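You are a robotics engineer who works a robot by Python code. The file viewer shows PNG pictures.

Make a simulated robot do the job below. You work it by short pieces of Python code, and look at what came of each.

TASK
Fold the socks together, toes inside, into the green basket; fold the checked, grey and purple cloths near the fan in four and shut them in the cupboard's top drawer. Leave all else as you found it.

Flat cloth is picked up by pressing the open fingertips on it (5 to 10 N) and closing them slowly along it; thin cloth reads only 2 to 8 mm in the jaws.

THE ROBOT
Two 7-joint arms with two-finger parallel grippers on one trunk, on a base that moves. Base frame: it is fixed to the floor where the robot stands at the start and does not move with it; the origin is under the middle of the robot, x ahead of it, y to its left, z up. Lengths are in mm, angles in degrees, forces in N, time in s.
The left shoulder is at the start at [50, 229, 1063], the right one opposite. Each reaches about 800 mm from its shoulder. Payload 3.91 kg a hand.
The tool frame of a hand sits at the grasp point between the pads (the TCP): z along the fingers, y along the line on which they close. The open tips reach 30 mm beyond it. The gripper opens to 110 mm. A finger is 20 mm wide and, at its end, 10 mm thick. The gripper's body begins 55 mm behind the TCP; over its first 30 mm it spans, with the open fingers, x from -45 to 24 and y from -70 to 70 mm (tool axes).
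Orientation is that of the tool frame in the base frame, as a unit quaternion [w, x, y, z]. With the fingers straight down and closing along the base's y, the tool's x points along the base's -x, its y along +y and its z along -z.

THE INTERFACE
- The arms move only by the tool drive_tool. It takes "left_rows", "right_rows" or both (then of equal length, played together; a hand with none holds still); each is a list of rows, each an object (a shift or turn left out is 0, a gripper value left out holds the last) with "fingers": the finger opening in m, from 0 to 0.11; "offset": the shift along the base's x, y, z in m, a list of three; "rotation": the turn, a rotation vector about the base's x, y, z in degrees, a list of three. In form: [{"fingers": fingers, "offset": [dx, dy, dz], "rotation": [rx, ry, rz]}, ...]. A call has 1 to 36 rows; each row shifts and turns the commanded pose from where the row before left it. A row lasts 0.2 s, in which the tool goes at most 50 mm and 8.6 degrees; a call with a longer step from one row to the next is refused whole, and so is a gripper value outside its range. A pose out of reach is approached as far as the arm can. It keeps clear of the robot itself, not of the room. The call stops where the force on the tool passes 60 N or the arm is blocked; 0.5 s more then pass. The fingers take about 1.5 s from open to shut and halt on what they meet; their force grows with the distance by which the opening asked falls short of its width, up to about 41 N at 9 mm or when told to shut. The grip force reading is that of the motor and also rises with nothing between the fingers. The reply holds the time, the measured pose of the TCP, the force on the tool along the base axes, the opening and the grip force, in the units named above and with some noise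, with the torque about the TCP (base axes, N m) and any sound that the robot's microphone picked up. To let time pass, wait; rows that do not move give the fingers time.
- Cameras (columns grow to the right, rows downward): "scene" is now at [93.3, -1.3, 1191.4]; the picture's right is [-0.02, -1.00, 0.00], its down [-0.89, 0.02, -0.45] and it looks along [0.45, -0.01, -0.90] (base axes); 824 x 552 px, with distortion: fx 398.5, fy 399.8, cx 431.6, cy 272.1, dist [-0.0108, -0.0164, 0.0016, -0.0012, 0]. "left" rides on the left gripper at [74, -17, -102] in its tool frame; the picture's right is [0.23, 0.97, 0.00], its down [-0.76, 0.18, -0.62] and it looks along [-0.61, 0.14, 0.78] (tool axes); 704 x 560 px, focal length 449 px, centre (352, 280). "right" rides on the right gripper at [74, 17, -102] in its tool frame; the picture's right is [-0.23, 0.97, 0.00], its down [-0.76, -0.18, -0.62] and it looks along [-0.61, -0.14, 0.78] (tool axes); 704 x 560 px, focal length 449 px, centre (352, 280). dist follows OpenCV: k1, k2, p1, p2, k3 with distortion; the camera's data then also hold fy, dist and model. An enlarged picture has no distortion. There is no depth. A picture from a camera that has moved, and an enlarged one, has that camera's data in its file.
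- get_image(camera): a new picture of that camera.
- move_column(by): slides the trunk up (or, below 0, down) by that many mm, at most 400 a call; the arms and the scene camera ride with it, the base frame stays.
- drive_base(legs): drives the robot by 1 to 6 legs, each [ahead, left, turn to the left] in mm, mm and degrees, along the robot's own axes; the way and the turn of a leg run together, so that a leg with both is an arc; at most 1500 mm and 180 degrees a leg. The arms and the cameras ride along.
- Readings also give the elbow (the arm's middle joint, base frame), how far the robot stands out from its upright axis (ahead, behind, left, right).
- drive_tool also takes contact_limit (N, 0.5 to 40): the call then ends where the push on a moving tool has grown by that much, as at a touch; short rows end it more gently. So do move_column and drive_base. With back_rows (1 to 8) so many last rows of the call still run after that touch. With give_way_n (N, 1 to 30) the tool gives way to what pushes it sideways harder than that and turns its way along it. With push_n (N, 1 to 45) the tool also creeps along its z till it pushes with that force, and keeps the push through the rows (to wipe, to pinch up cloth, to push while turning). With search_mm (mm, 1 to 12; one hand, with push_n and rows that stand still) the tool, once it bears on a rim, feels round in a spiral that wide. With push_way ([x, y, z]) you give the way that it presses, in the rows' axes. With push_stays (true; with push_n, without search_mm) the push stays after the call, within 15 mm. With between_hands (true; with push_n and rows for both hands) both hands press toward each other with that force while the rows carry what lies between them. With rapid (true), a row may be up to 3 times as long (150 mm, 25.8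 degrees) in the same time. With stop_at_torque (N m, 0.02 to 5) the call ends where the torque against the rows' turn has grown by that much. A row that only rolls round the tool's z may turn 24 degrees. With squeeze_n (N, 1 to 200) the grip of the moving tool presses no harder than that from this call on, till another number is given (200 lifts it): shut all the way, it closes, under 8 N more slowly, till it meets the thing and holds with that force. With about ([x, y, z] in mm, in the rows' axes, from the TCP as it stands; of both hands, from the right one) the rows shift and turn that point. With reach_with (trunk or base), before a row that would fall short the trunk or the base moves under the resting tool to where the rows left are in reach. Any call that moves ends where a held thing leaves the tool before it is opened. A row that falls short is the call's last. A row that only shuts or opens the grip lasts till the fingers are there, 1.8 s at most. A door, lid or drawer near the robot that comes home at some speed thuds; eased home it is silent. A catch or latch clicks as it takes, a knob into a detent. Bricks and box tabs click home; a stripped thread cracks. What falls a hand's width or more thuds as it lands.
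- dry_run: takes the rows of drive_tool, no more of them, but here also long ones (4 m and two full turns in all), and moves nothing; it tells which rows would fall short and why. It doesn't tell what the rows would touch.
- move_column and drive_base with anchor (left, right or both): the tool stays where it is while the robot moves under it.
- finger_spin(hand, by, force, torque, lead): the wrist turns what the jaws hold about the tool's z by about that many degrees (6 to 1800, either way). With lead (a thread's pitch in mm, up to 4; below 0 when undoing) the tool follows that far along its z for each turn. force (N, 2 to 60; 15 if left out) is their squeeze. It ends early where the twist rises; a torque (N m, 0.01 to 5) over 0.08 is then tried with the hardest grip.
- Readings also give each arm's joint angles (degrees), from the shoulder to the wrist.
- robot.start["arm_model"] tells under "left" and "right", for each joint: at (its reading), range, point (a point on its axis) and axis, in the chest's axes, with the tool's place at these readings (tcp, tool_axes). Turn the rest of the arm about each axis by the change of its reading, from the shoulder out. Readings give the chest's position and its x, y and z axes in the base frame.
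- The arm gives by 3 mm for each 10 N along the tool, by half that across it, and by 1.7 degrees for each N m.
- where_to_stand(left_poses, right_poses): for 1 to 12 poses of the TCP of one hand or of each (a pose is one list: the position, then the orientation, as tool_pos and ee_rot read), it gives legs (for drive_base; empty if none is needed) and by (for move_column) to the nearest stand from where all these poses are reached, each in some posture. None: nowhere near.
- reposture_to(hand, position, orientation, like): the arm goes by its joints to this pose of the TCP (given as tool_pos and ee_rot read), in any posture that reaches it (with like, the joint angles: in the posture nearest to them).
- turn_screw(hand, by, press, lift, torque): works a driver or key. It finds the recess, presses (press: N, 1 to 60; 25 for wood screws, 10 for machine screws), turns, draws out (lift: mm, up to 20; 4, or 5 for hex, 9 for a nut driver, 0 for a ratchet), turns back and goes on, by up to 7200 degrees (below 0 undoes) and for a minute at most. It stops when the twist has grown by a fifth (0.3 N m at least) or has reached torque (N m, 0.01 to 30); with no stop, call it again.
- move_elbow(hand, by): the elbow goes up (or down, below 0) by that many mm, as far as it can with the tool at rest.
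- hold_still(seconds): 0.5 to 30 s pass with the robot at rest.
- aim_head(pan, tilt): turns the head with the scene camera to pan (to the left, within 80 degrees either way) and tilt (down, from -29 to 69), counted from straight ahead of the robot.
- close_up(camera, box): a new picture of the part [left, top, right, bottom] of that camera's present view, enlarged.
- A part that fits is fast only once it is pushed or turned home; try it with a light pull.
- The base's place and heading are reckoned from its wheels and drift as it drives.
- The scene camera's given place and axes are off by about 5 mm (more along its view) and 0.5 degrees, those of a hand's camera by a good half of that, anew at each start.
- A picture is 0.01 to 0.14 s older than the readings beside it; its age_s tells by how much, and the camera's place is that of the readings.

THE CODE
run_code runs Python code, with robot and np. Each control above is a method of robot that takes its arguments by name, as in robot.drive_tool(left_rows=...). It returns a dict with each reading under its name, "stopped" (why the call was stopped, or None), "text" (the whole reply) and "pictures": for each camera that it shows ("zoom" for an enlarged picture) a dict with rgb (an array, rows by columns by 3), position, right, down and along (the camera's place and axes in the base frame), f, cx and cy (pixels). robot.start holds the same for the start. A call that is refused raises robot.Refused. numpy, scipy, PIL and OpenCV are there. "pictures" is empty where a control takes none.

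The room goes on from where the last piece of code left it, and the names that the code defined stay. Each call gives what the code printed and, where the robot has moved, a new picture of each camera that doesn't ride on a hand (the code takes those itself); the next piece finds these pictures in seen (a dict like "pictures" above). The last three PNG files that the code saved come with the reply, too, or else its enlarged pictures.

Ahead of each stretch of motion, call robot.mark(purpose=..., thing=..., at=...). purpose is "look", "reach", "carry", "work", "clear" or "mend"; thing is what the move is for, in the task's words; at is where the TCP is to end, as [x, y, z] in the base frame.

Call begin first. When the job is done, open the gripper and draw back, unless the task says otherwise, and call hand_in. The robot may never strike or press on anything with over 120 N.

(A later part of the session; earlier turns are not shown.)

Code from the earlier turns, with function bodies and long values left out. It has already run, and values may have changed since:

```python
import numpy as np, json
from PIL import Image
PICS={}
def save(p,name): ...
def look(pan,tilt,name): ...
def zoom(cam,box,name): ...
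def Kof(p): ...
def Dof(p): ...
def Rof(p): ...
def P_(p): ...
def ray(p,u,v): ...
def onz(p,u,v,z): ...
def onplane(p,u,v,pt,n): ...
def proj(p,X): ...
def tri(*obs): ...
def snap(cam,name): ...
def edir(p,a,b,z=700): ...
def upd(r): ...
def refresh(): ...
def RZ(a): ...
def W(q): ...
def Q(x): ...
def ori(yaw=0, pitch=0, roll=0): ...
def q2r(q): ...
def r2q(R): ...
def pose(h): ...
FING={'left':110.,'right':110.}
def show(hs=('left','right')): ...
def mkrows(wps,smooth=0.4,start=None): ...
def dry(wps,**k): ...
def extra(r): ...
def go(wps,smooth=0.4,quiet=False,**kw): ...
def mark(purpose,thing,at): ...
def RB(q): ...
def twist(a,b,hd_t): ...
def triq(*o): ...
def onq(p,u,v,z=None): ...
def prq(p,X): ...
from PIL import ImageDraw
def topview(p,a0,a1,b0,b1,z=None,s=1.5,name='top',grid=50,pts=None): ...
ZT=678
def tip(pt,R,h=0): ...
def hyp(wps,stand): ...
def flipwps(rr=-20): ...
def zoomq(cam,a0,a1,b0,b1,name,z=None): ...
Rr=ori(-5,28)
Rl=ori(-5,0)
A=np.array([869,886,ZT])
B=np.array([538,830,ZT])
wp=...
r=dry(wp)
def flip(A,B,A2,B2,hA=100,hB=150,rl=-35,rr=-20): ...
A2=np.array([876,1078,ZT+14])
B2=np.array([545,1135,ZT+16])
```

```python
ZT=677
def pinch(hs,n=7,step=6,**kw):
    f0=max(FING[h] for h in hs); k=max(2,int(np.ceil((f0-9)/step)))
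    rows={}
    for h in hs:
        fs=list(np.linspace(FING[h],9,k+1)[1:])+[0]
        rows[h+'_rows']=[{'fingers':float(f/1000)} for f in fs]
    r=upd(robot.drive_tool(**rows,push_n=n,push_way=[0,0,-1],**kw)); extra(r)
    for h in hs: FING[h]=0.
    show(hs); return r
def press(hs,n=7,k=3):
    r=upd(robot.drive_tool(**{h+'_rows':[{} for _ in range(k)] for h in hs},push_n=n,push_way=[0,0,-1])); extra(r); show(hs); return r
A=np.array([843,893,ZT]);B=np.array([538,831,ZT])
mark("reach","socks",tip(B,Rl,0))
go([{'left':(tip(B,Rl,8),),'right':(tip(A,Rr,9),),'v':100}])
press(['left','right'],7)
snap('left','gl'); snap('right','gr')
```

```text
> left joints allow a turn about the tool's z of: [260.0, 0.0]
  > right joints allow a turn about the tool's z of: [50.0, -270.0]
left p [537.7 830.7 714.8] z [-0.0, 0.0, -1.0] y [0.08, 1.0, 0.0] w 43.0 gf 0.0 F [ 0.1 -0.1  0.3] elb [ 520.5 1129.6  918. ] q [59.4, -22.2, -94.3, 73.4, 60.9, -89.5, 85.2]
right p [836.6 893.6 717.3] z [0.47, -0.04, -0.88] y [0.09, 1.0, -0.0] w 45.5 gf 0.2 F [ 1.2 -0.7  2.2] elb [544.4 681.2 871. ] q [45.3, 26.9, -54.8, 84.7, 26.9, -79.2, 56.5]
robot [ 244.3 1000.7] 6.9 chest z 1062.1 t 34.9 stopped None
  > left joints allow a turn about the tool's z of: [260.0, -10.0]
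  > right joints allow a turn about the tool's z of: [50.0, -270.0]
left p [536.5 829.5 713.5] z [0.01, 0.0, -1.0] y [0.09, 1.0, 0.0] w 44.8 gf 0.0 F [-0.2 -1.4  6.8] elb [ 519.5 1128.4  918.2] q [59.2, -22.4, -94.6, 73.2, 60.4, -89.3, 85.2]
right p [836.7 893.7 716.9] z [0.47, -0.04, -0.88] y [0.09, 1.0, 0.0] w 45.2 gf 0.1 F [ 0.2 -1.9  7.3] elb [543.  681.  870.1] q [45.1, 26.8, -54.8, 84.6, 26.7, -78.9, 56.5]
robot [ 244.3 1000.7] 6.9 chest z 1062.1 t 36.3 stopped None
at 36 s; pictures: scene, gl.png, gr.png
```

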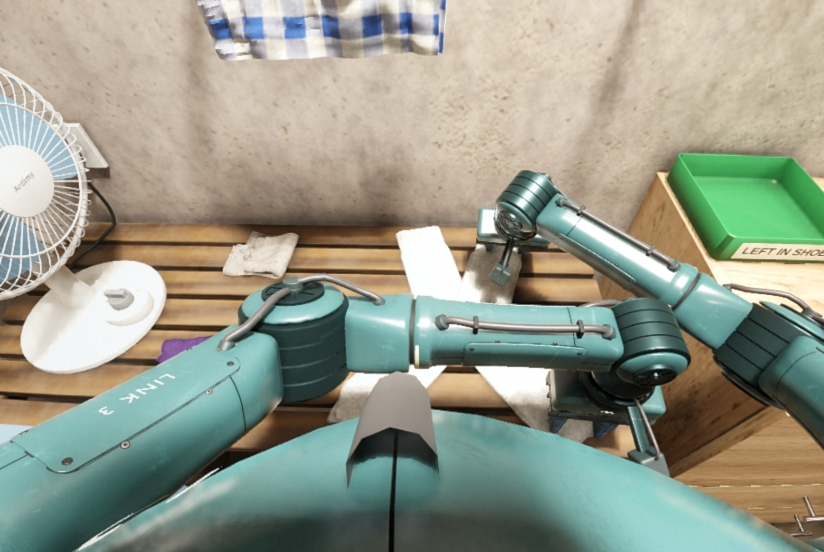

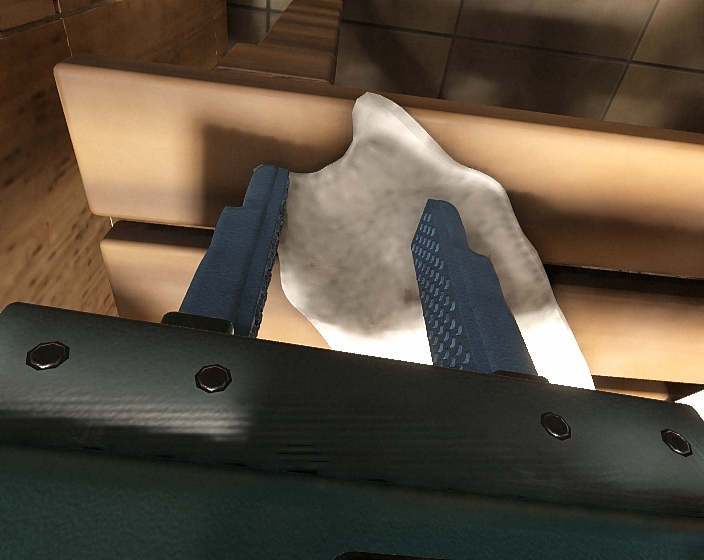

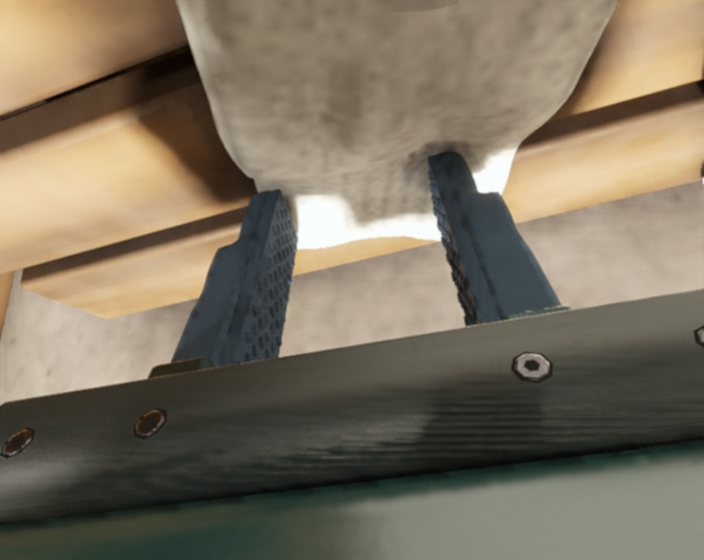

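```python
pinch(['left','right'],7)
snap('left','hl'); snap('right','hr')
```

```text
> left joints allow a turn about the tool's z of: [220.0, -10.0]
  > right joints allow a turn about the tool's z of: [50.0, -270.0]
left p [537.3 831.5 713.5] z [0.01, 0.0, -1.0] y [0.09, 1.0, 0.0] w 3.8 gf 16.2 F [-0.8  1.   7.1] elb [ 520.3 1130.5  916.9] q [59.2, -21.9, -94.4, 73.7, 60.4, -89.2, 85.0]
right p [836.4 895.6 716.7] z [0.47, -0.04, -0.88] y [0.09, 1.0, 0.01] w 3.5 gf 40.9 F [0.2 1.3 7.1] elb [543.  681.9 869.1] q [45.0, 26.7, -54.7, 84.7, 26.7, -78.8, 56.5]
robot [ 244.3 1000.7] 6.9 chest z 1062.1 t 43.9 stopped None
at 44 s; pictures: scene, hl.png, hr.png
```

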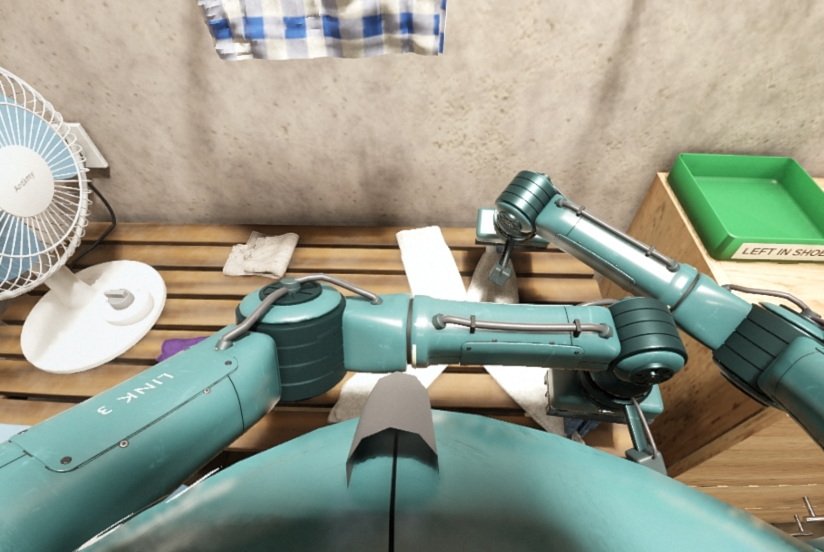

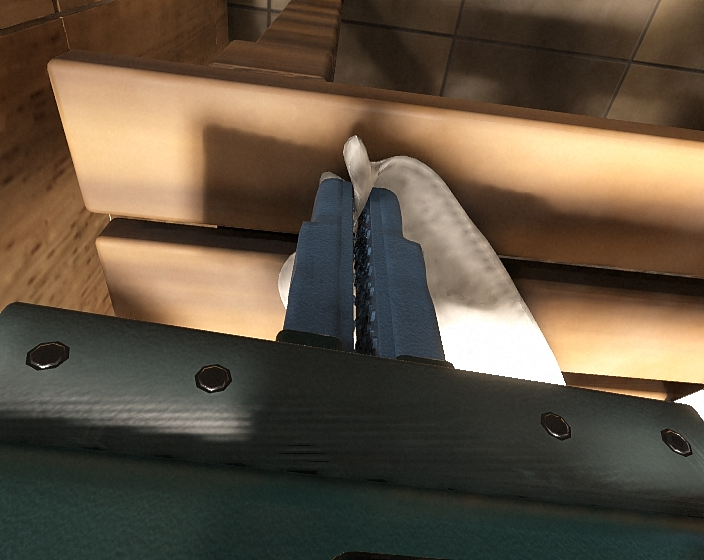

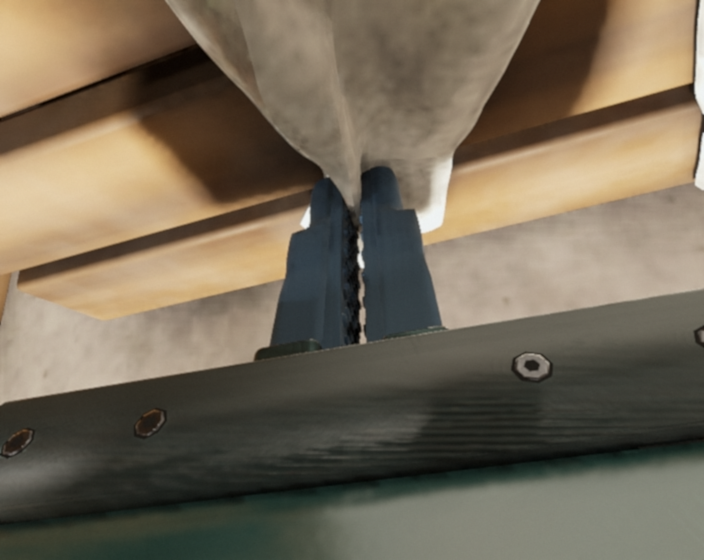

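```python
def LR(bB,hB,rl,bA,hA,rr,aB=541,aA=846,yw=0,v=130):
    Rl2=ori(yw,0,rl);Rr2=ori(yw,28,rr)
    return {'left':(tip([aB,bB,ZT+hB],Rl2),Rl2),'right':(tip([aA,bA,ZT+hA],Rr2),Rr2),'v':v}
up=[LR(850,55,-6,900,45,0,aB=539,aA=843,yw=-5),LR(895,130,-12,915,90,0,aB=540,aA=843,yw=-4),LR(950,165,-15,950,108,-5,aB=542,aA=844,yw=-2)]
down=[LR(985,143,-20,975,84,-8,aB=542,aA=845),LR(1050,108,-28,1008,62,-14,aB=543,aA=846),LR(1085,55,-35,1026,38,-20,aB=544,aA=847),LR(1095,24,-35,1032,22,-20,aB=544,aA=848)]
r=dry(up+down)
if 'every row' in r['text']:
    mark("work","socks",up[-1]['left'][0])
    go(up); snap('left','il'); snap('right','ir')
```

```text
dry 19 rows: every row is in reach
  > left joints allow a turn about the tool's z of: [260.0, -80.0]
  > right joints allow a turn about the tool's z of: [150.0, -250.0]
  !! right off by 4.4 mm 0.3 deg
left p [542.5 957.6 868.3] z [-0.01, -0.26, -0.97] y [0.03, 0.97, -0.26] w 3.5 gf 15.3 F [-0.2 -0.   0. ] elb [ 548.5 1286.6  942. ] q [66.1, 6.7, -72.2, 115.2, 72.9, -97.5, 92.7]
right p [837.4 951.  811.2] z [0.46, -0.1, -0.88] y [0.04, 1.0, -0.09] w 3.5 gf 40.9 F [-0.1 -0.  -0.1] elb [583.  730.2 904.1] q [56.1, 18.4, -55.4, 85.4, 28.1, -95.6, 54.2]
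robot [ 244.3 1000.7] 6.9 chest z 1061.7 t 46.6 stopped None
at 47 s; pictures: scene, il.png, ir.png
```

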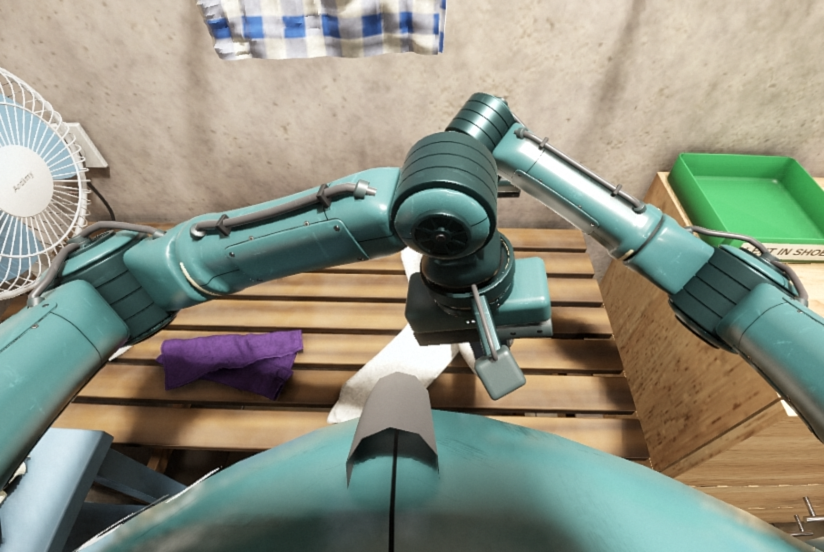

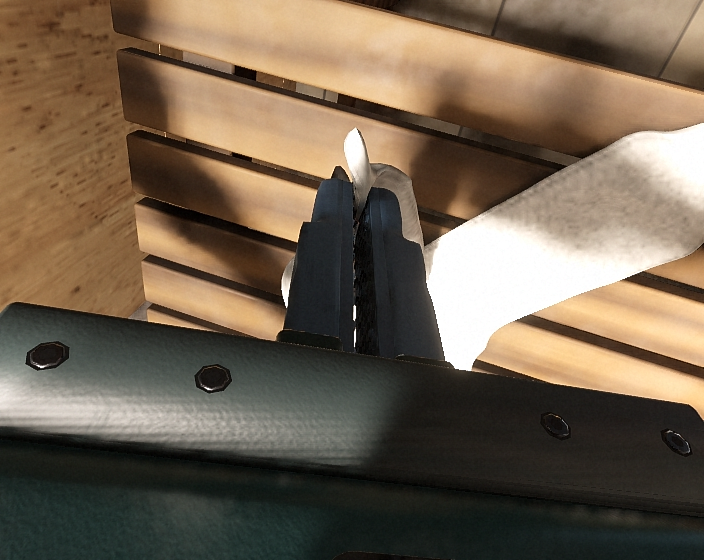

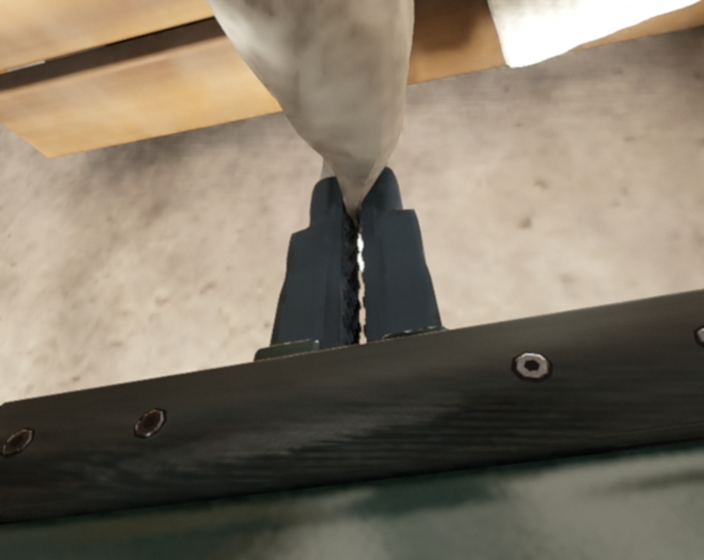

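```python
print('hub',triq(('e0',21,181),('d0',147,162)),'knob',triq(('e0',117,298),('dl',535,370)))
print('blue corner',triq(('e0',108,434),('d0',178,373)))
mark("work","socks",down[-1]['left'][0])
go(down[:2]); snap('left','jl'); snap('right','jr')
```

```text
hub (array([ 661.6, 1440.3,  972.6]), [5.0, 5.0]) knob (array([ 686.4, 1490. ,  734.6]), [0.6, 0.6])
blue corner (array([ 480. , 1360.9,  774.4]), [0.3, 0.3])
  > left joints allow a turn about the tool's z of: [250.0, -110.0]
  > right joints allow a turn about the tool's z of: [150.0, -250.0]
left p [ 543.  1064.4  811.7] z [-0.0, -0.47, -0.88] y [0.01, 0.88, -0.47] w 3.5 gf 15.8 F [-0.2 -0.2 -0.1] elb [ 450.8 1428.8  903. ] q [50.6, 36.5, -66.9, 128.7, 70.7, -79.6, 75.1]
right p [ 838.7 1015.3  767.5] z [0.47, -0.21, -0.86] y [-0.01, 0.97, -0.25] w 3.5 gf 40.9 F [-0.1  0.1  0. ] elb [589.7 801.8 908.2] q [58.8, 5.4, -64.7, 68.8, 22.0, -93.3, 54.4]
robot [ 244.3 1000.7] 6.9 chest z 1061.6 t 48.6 stopped None
at 49 s; pictures: scene, jl.png, jr.png
```

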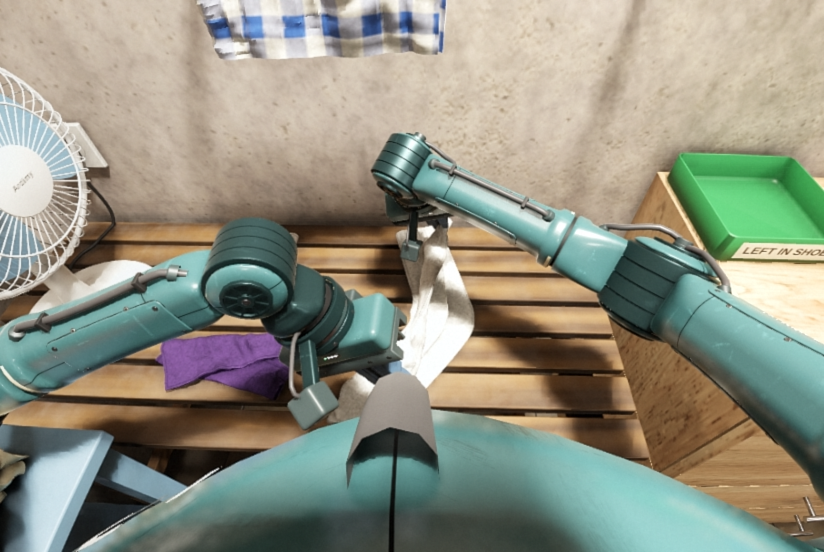

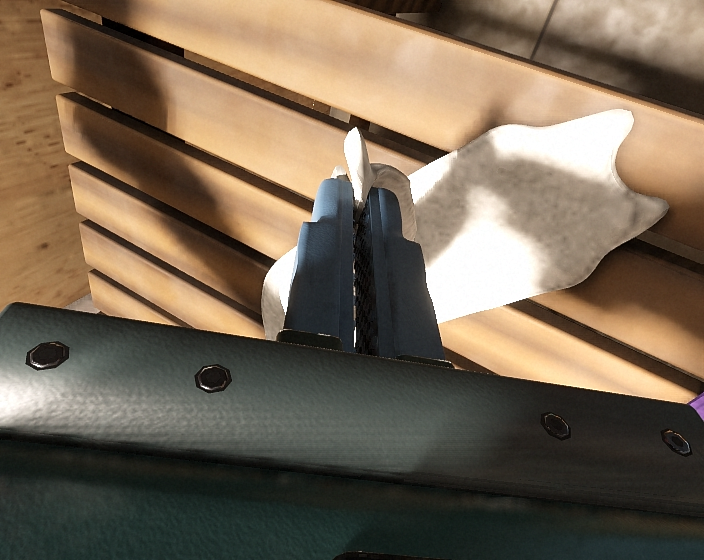

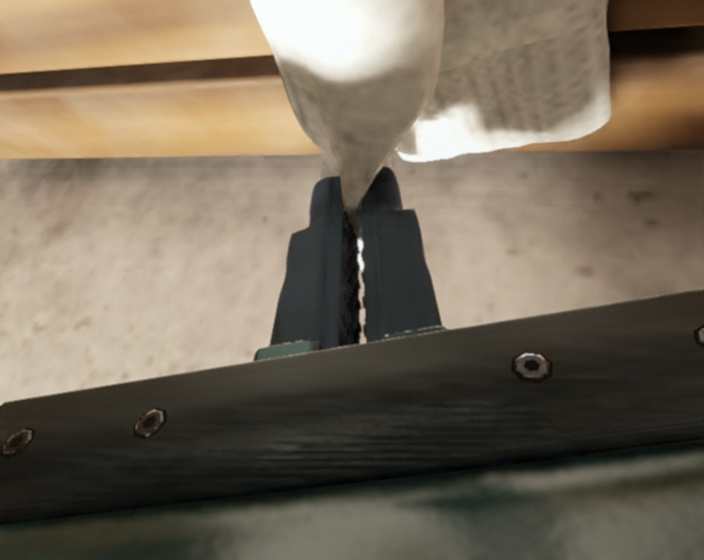

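```python
zoomq('scene',540,930,900,1150,'kz')
topview('kz',460,960,850,1260,z=ZT+8,s=1.8,name='top2')
```

```text
at 49 s; pictures: kz.png, top2.png
```

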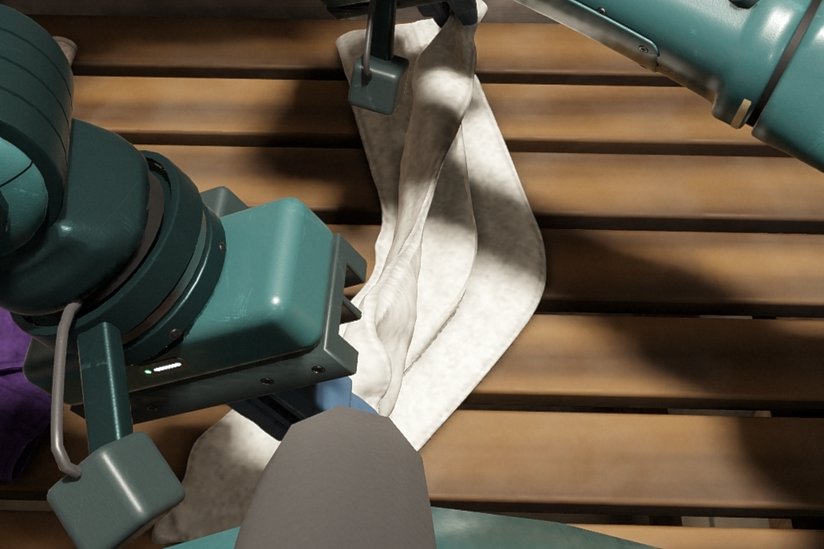

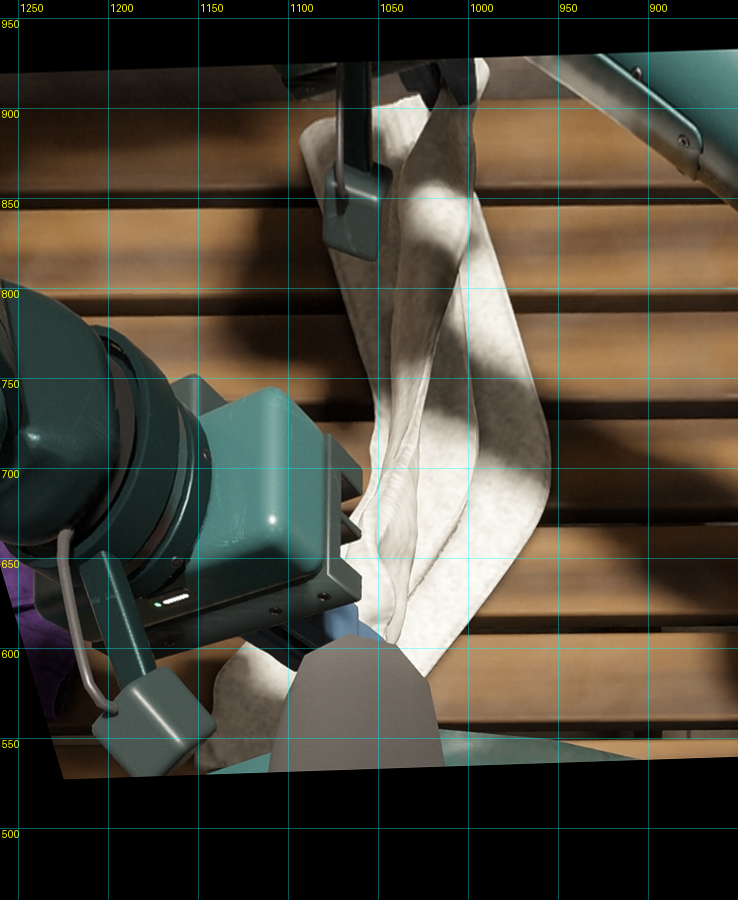

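```python
mark("work","socks",[543,1040,780])
r=upd(robot.move_elbow(hand='left',by=70)); extra(r); show(['left'])
go([LR(1014,106,-30,972,64,-16,aB=543,aA=846,v=90),LR(1026,76,-34,978,38,-20,aB=543,aA=846,v=90)])
zoomq('scene',540,930,900,1150,'kz')
topview('kz',460,960,850,1260,z=ZT+8,s=1.8,name='top2')
```

```text
left p [ 543.5 1063.7  811. ] z [0.0, -0.47, -0.88] y [0.0, 0.88, -0.47] w 3.5 gf 16.0 F [ 0.1 -0.2  0.1] elb [ 478.1 1445.7  975.1] q [69.2, 39.9, -86.7, 128.6, 75.8, -64.5, 79.9]
robot [ 244.3 1000.7] 6.9 chest z 1062.8 t 49.9 stopped None
  > left joints allow a turn about the tool's z of: [350.0, -100.0]
  > right joints allow a turn about the tool's z of: [150.0, -250.0]
left p [ 542.8 1043.   778. ] z [-0.0, -0.56, -0.83] y [0.0, 0.83, -0.56] w 3.5 gf 15.0 F [ 0.4 -0.2  0.3] elb [ 468.6 1440.6  944.9] q [62.3, 39.0, -87.9, 125.1, 71.1, -56.2, 76.6]
right p [838.7 989.3 743.4] z [0.46, -0.3, -0.83] y [-0.0, 0.94, -0.35] w 3.5 gf 41.6 F [-0.2  0.4  0. ] elb [586.2 795.2 902. ] q [57.2, 6.7, -67.2, 67.2, 19.4, -93.5, 52.9]
robot [ 244.3 1000.7] 6.9 chest z 1062.8 t 51.5 stopped None
at 52 s; pictures: scene, kz.png, top2.png
```

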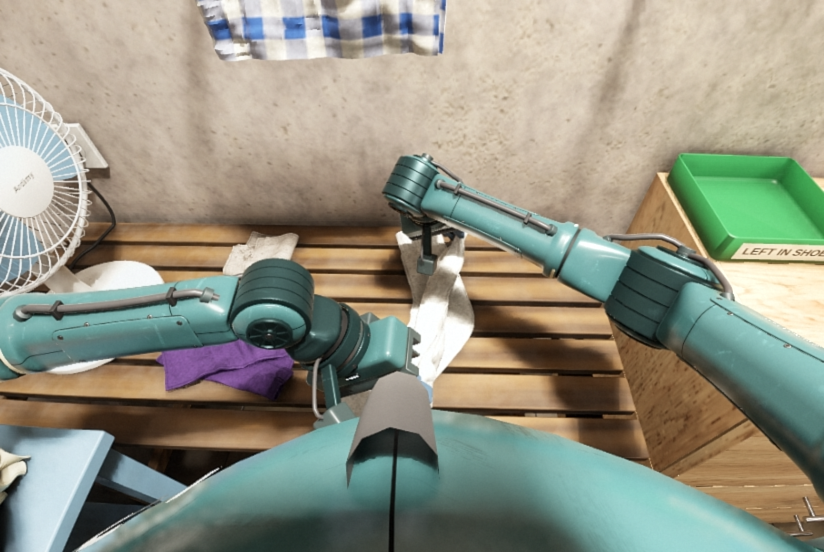

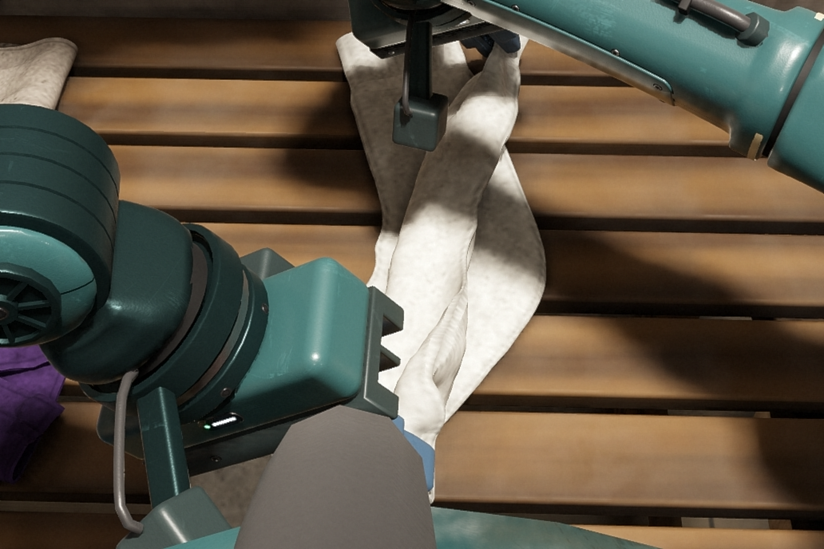

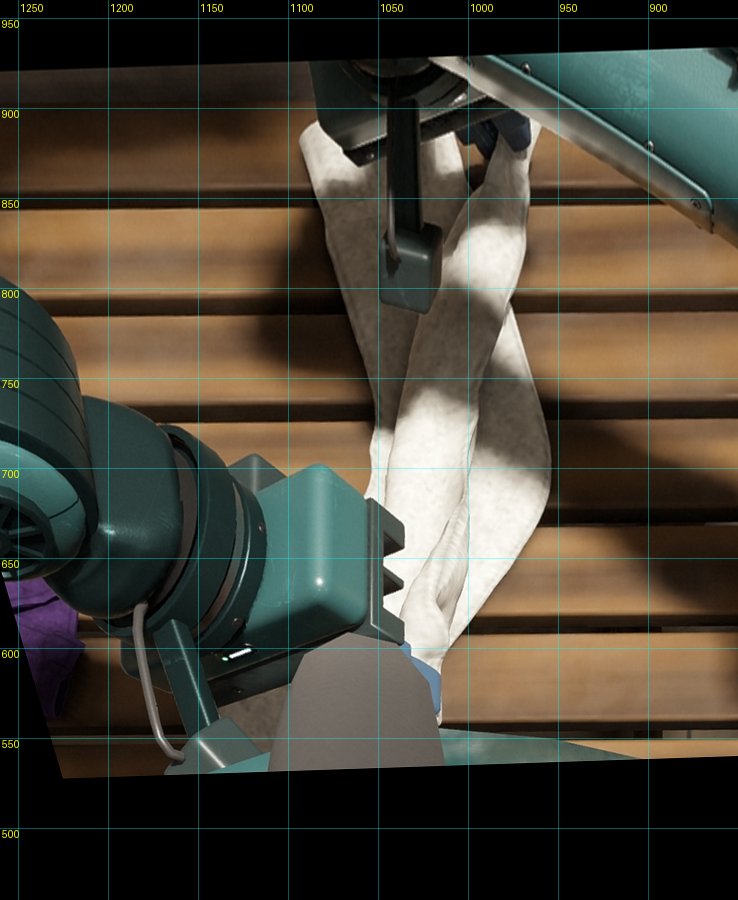

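```python
w=[LR(1010,140,-28,975,95,-12,aB=541,aA=848),LR(975,178,-22,945,128,-8,aB=541,aA=848),LR(935,172,-20,925,120,-8,aB=540,aA=848),LR(940,150,-22,928,95,-10,aB=540,aA=848,v=80)]
r=dry(w)
if 'every row' in r['text']:
    mark("mend","socks",w[-1]['left'][0])
    go(w)
    zoomq('scene',540,930,880,1130,'kz'); snap('left','jl'); snap('right','jr')
```

```text
dry 10 rows: every row is in reach
  > left joints allow a turn about the tool's z of: [270.0, -90.0]
  > right joints allow a turn about the tool's z of: [160.0, -250.0]
left p [540.  950.7 854.5] z [-0.0, -0.37, -0.93] y [0.0, 0.93, -0.37] w 3.5 gf 15.4 F [-0.1  0.1 -0.1] elb [ 559.1 1319.4  998.2] q [77.5, 12.7, -85.7, 117.8, 77.2, -75.4, 97.2]
right p [841.5 931.9 802.3] z [0.47, -0.15, -0.87] y [0.0, 0.99, -0.17] w 3.5 gf 40.9 F [0.  0.3 0. ] elb [582.3 719.8 907. ] q [56.3, 20.3, -57.6, 85.0, 27.1, -95.1, 51.0]
robot [ 244.3 1000.7] 6.9 chest z 1063.0 t 54.2 stopped None
at 54 s; pictures: scene, kz.png, jl.png, jr.png
```

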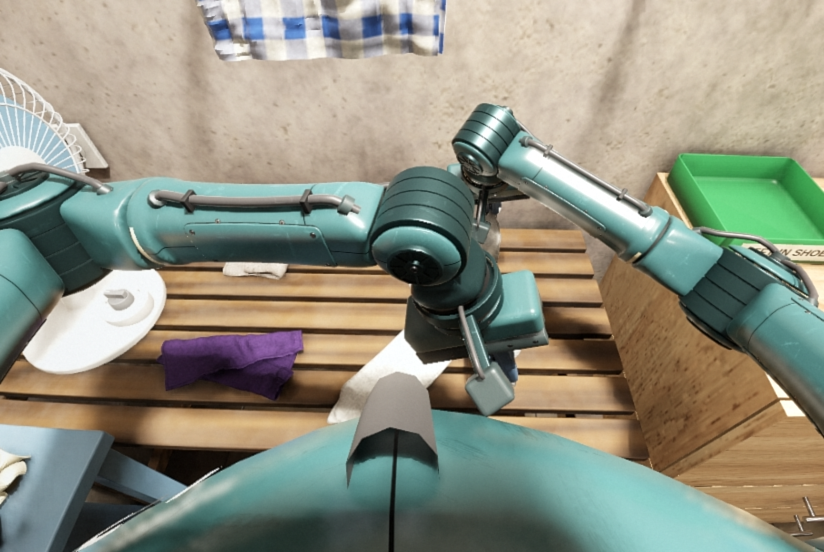

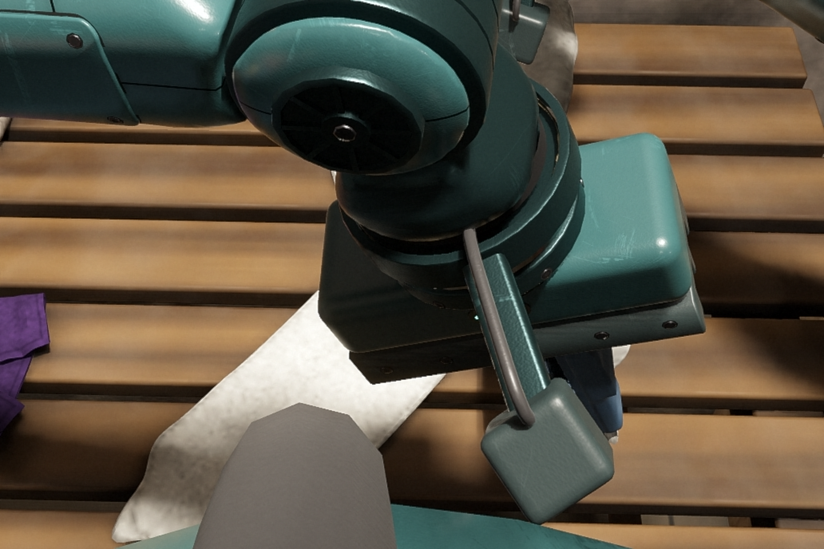

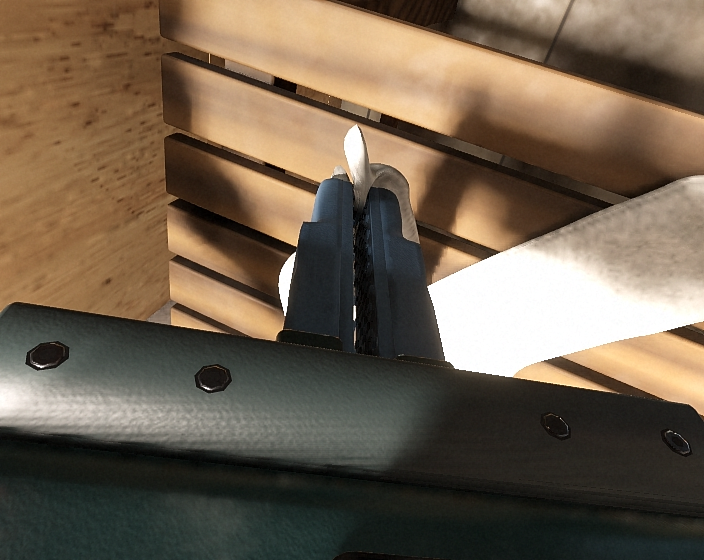

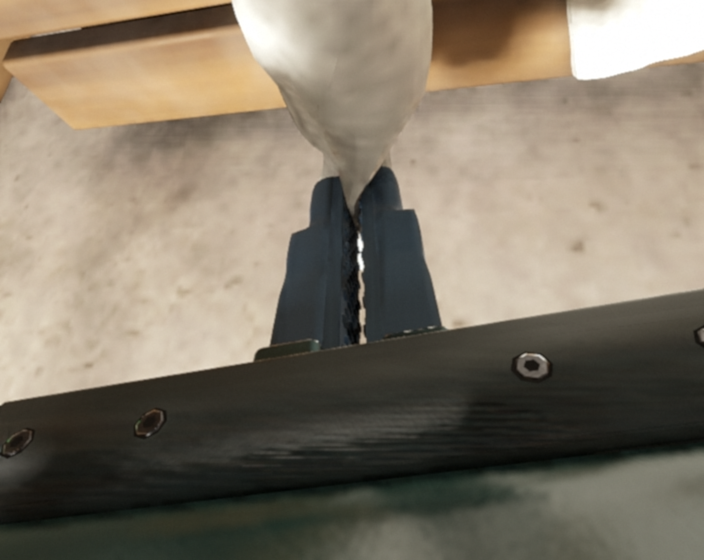

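```python
w=[LR(950,140,-24,937,82,-12,aB=541,aA=848),LR(1012,108,-30,970,62,-16,aB=542,aA=848),LR(1045,80,-34,992,46,-20,aB=542,aA=848)]
mark("work","socks",w[-1]['left'][0])
go(w)
zoomq('scene',540,930,900,1150,'kz')
topview('kz',460,960,850,1260,z=ZT+8,s=1.8,name='top2')
```

```text
> left joints allow a turn about the tool's z of: [290.0, -100.0]
  > right joints allow a turn about the tool's z of: [150.0, -250.0]
left p [ 541.8 1062.7  781.6] z [0.0, -0.56, -0.83] y [-0.01, 0.83, -0.56] w 3.5 gf 15.1 F [0.1 0.  0.4] elb [ 457.2 1457.5  957. ] q [63.8, 43.1, -88.7, 126.9, 73.4, -55.1, 74.7]
right p [ 841.4 1003.   751.6] z [0.47, -0.3, -0.83] y [-0.0, 0.94, -0.34] w 3.5 gf 41.4 F [ 0.2  0.2 -0.1] elb [587.4 808.5 905. ] q [58.1, 4.2, -66.3, 65.1, 18.4, -93.9, 52.4]
robot [ 244.3 1000.7] 6.9 chest z 1062.3 t 56.4 stopped None
at 56 s; pictures: scene, kz.png, top2.png
```

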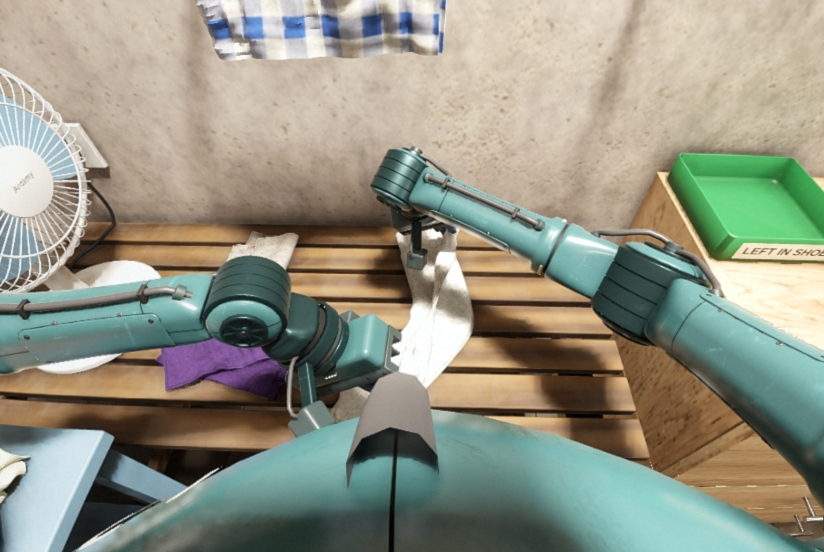

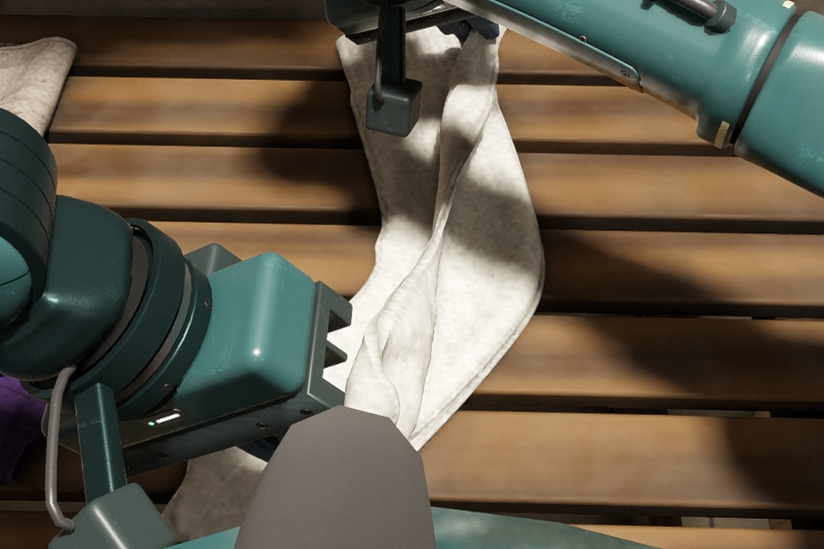

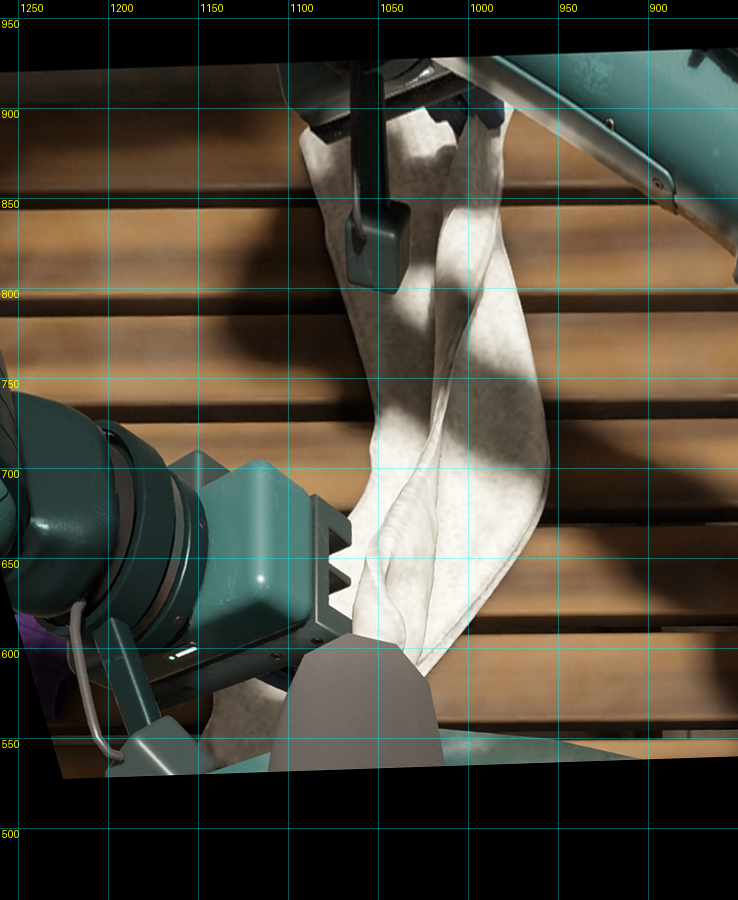

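```python
w=[LR(1080,58,-40,1018,38,-24,aB=542,aA=848,v=100),LR(1102,30,-45,1038,25,-26,aB=542,aA=848,v=100)]
r=dry(w)
if 'every row' not in r['text']:
    w=[LR(1080,58,-40,1018,38,-20,aB=542,aA=848,v=100),LR(1102,30,-45,1036,25,-20,aB=542,aA=848,v=100)]; r=dry(w)
mark("work","socks",w[-1]['left'][0])
go(w)
zoomq('scene',540,930,900,1150,'kz'); snap('left','jl'); snap('right','jr')
```

```text
dry 7 rows: every row is in reach
  > left joints allow a turn about the tool's z of: [210.0, -130.0]
  > right joints allow a turn about the tool's z of: [130.0, -240.0]
left p [ 542.6 1122.6  729.1] z [-0.0, -0.7, -0.71] y [-0.0, 0.71, -0.7] w 3.5 gf 14.9 F [ 0.3 -0.5  0.3] elb [ 387.6 1498.4  950. ] q [53.3, 56.3, -88.7, 119.9, 89.7, -39.5, 42.2]
right p [ 840.  1051.4  728.4] z [0.47, -0.39, -0.79] y [0.0, 0.9, -0.44] w 3.5 gf 41.0 F [-0.2 -0.  -0.1] elb [575.9 884.  918.1] q [60.2, -9.8, -69.8, 44.1, 14.8, -90.0, 52.3]
robot [ 244.3 1000.7] 6.9 chest z 1062.3 t 58.2 stopped None
at 58 s; pictures: scene, kz.png, jl.png, jr.png
```

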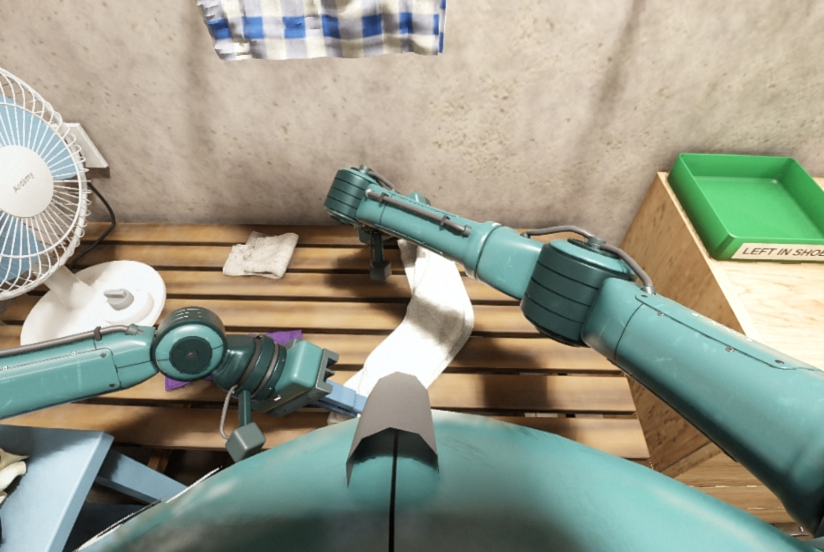

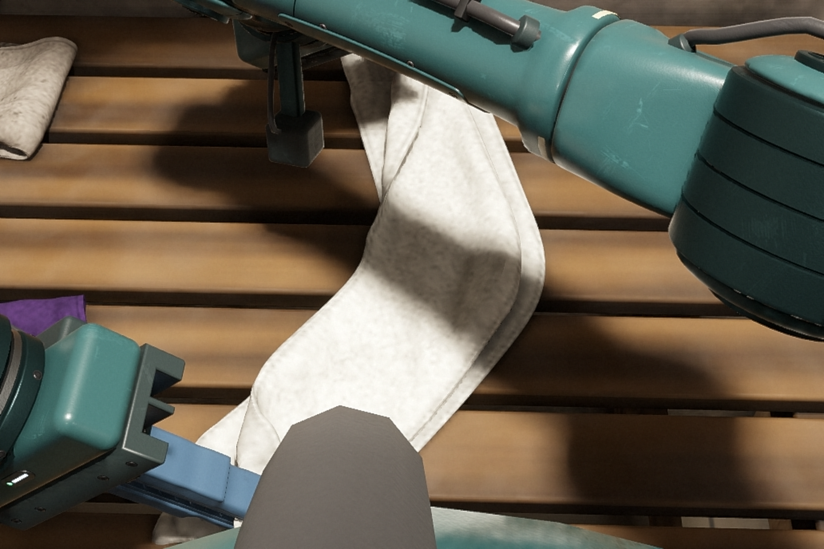

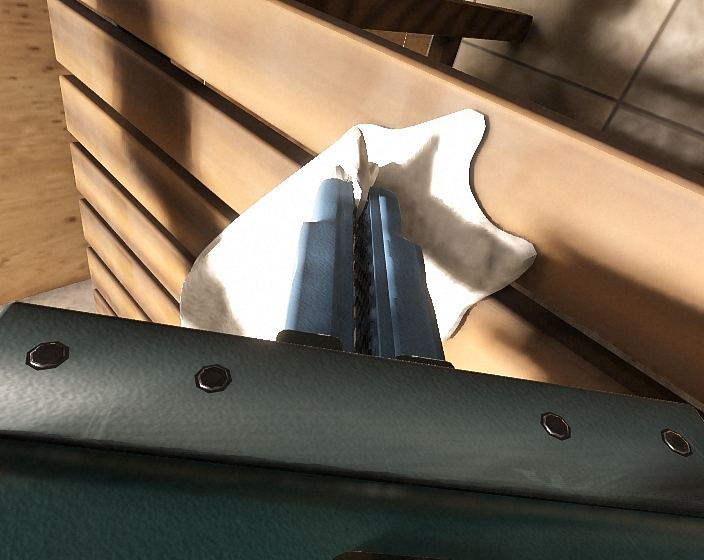

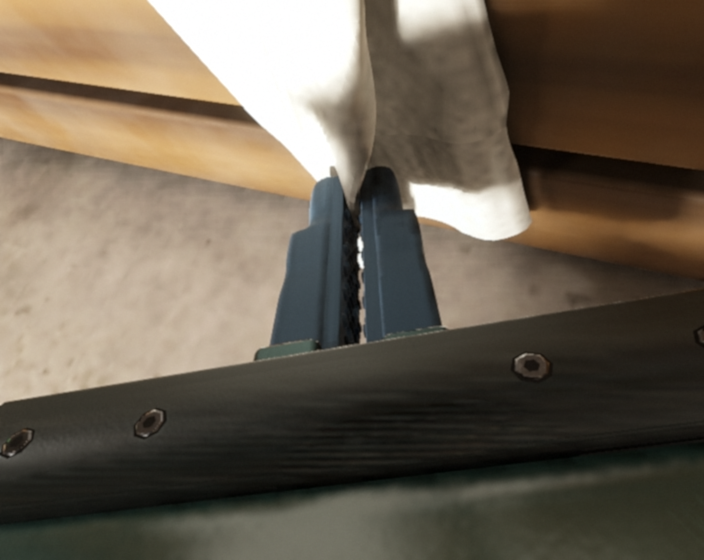

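```python
pl,Rl_=pose('left');pr,Rr_=pose('right')
mark("clear","socks",[560,1160,800])
go([{'left':(pl+[0,3,5],None,22),'right':(pr+[0,2,4],None,22),'T':0.5},
    {'left':(pl+[0,38,32],None,45),'right':(pr+[-14,26,36],None,45),'v':90},
    {'left':([555,1170,810],ori(0,0,-15),80),'right':([790,1030,830],ori(0,25,-10),70),'v':160},
    {'left':([555,1170,815],ori(10,0,0),100),'right':([760,880,830],ori(0,25,0),100),'v':200}])
zoomq('scene',540,930,900,1170,'kz'); snap('left','jl')
topview('kz',460,960,850,1260,z=ZT+12,s=1.8,name='top2')
```

```text
> left joints allow a turn about the tool's z of: [260.0, -80.0]
  > right joints allow a turn about the tool's z of: [170.0, -250.0]
left p [ 554.8 1170.5  814.1] z [-0.0, -0.01, -1.0] y [-0.17, 0.98, -0.01] w 101.2 gf 0.1 F [-0.1 -0.  -0.1] elb [ 475.7 1461.5 1016. ] q [78.9, 43.5, -90.7, 128.4, 78.7, -88.1, 88.3]
right p [760.3 879.8 830.2] z [0.42, 0.0, -0.91] y [-0.0, 1.0, 0.0] w 101.2 gf 0.0 F [0.1 0.2 0.1] elb [534.5 643.6 884. ] q [44.6, 33.9, -44.2, 111.4, 36.5, -101.7, 54.4]
robot [ 244.3 1000.7] 6.9 chest z 1062.5 t 62.0 stopped None
at 62 s; pictures: scene, kz.png, jl.png, top2.png
```

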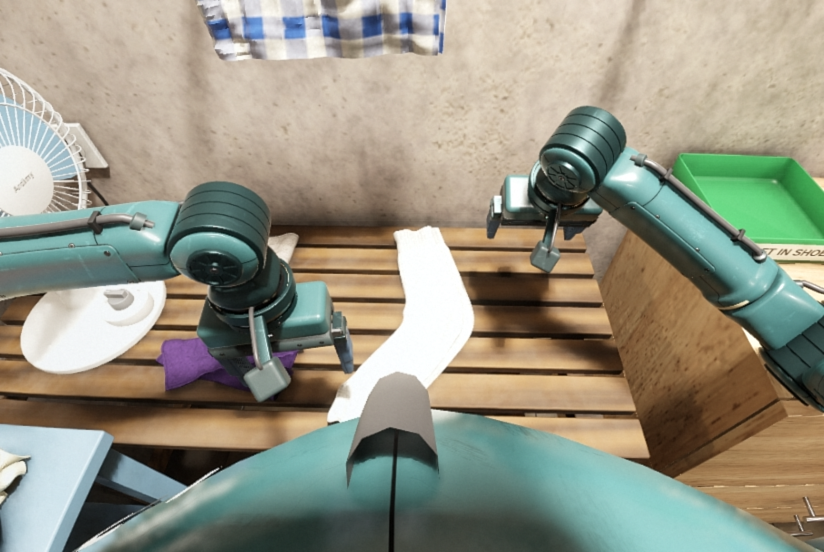

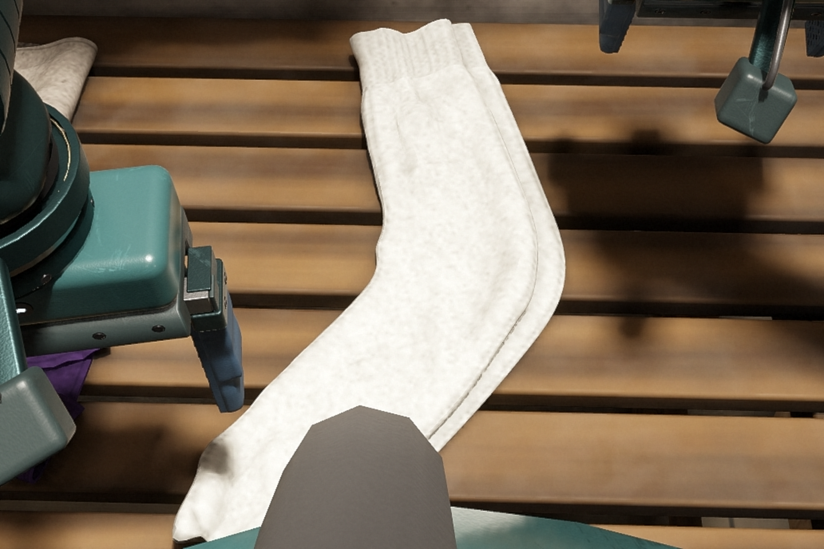

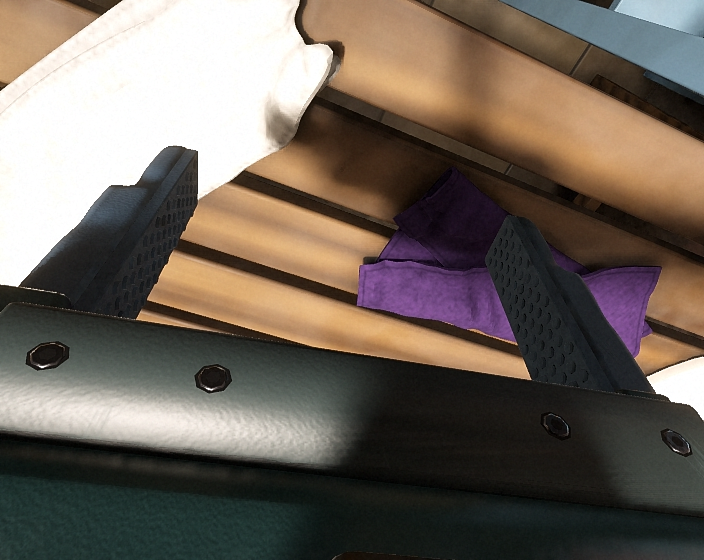

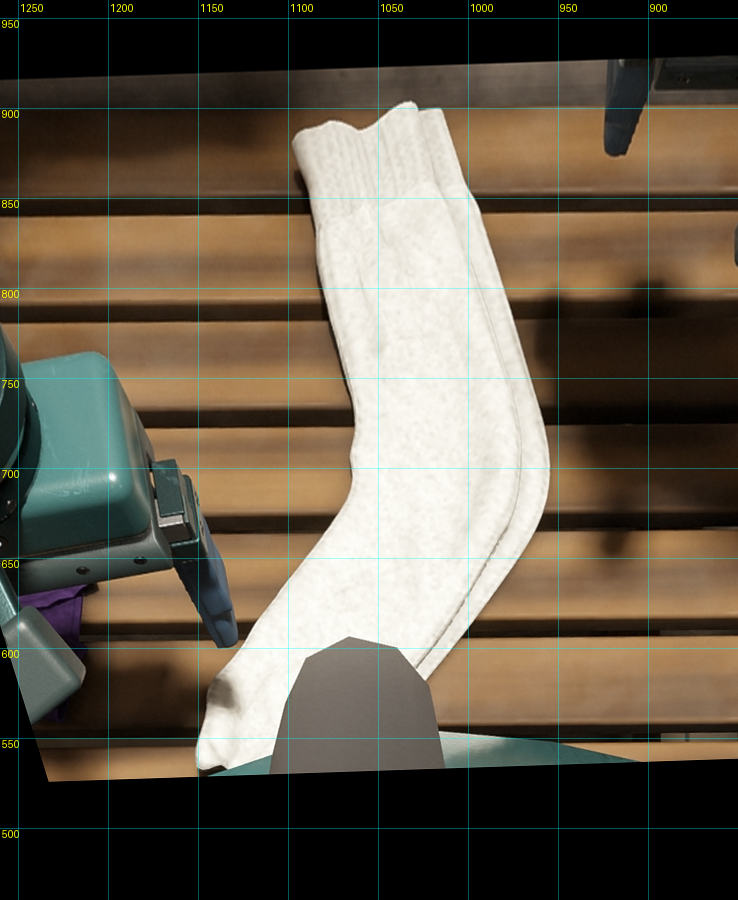

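```python
def at(P,R,y=0,x=0): return np.array(P,float)-R.apply([x,y,30])
def tp(h,y=0,x=0):
    p,R=pose(h); return p+R.apply([x,y,30])
R1=ori(55,0,-9); P2=np.array([566,1105,ZT+12])
w=[{'left':(at(P2+[0,0,28],R1,-28),R1,56)}]
dry(w)
mark("reach","socks",at(P2,R1,-28))
go(w); snap('left','jl')
zoom('left',[170,60,530,350],'jlz')
def overlay(name,pts,out='ov'):
    p=PICS[name]; im=Image.fromarray(p['rgb']).copy(); d=ImageDraw.Draw(im)
    for q in pts:
        q=np.atleast_2d(q); uv=prq(p,q)
        if len(uv)>1: d.line([tuple(x) for x in uv]+[tuple(uv[0])],fill=(255,0,0),width=1)
        else: d.ellipse([uv[0,0]-3,uv[0,1]-3,uv[0,0]+3,uv[0,1]+3],fill=(255,0,0))
    im.save(out+'.png')
def feet(p,R,f):
    return [np.array([p+R.apply([x,s*(f/2+y),30]) for x,y in((-9,0),(9,0),(9,10),(-9,10))]) for s in(-1,1)]
overlay('jlz',feet(at(P2,R1,-28),R1,56))
```

```text
dry 9 rows: every row is in reach
  > left joints allow a turn about the tool's z of: [340.0, -70.0]
left p [ 539.9 1123.7  742.3] z [0.13, -0.09, -0.99] y [-0.81, 0.57, -0.16] w 55.0 gf 0.0 F [0.1 0.  0. ] elb [ 473.6 1437.6  948.9] q [63.8, 38.0, -93.4, 129.2, 54.5, -82.7, 140.9]
robot [ 244.3 1000.7] 6.9 chest z 1063.0 t 64.4 stopped None
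at 64 s; pictures: scene, jl.png, jlz.png, ov.png
```

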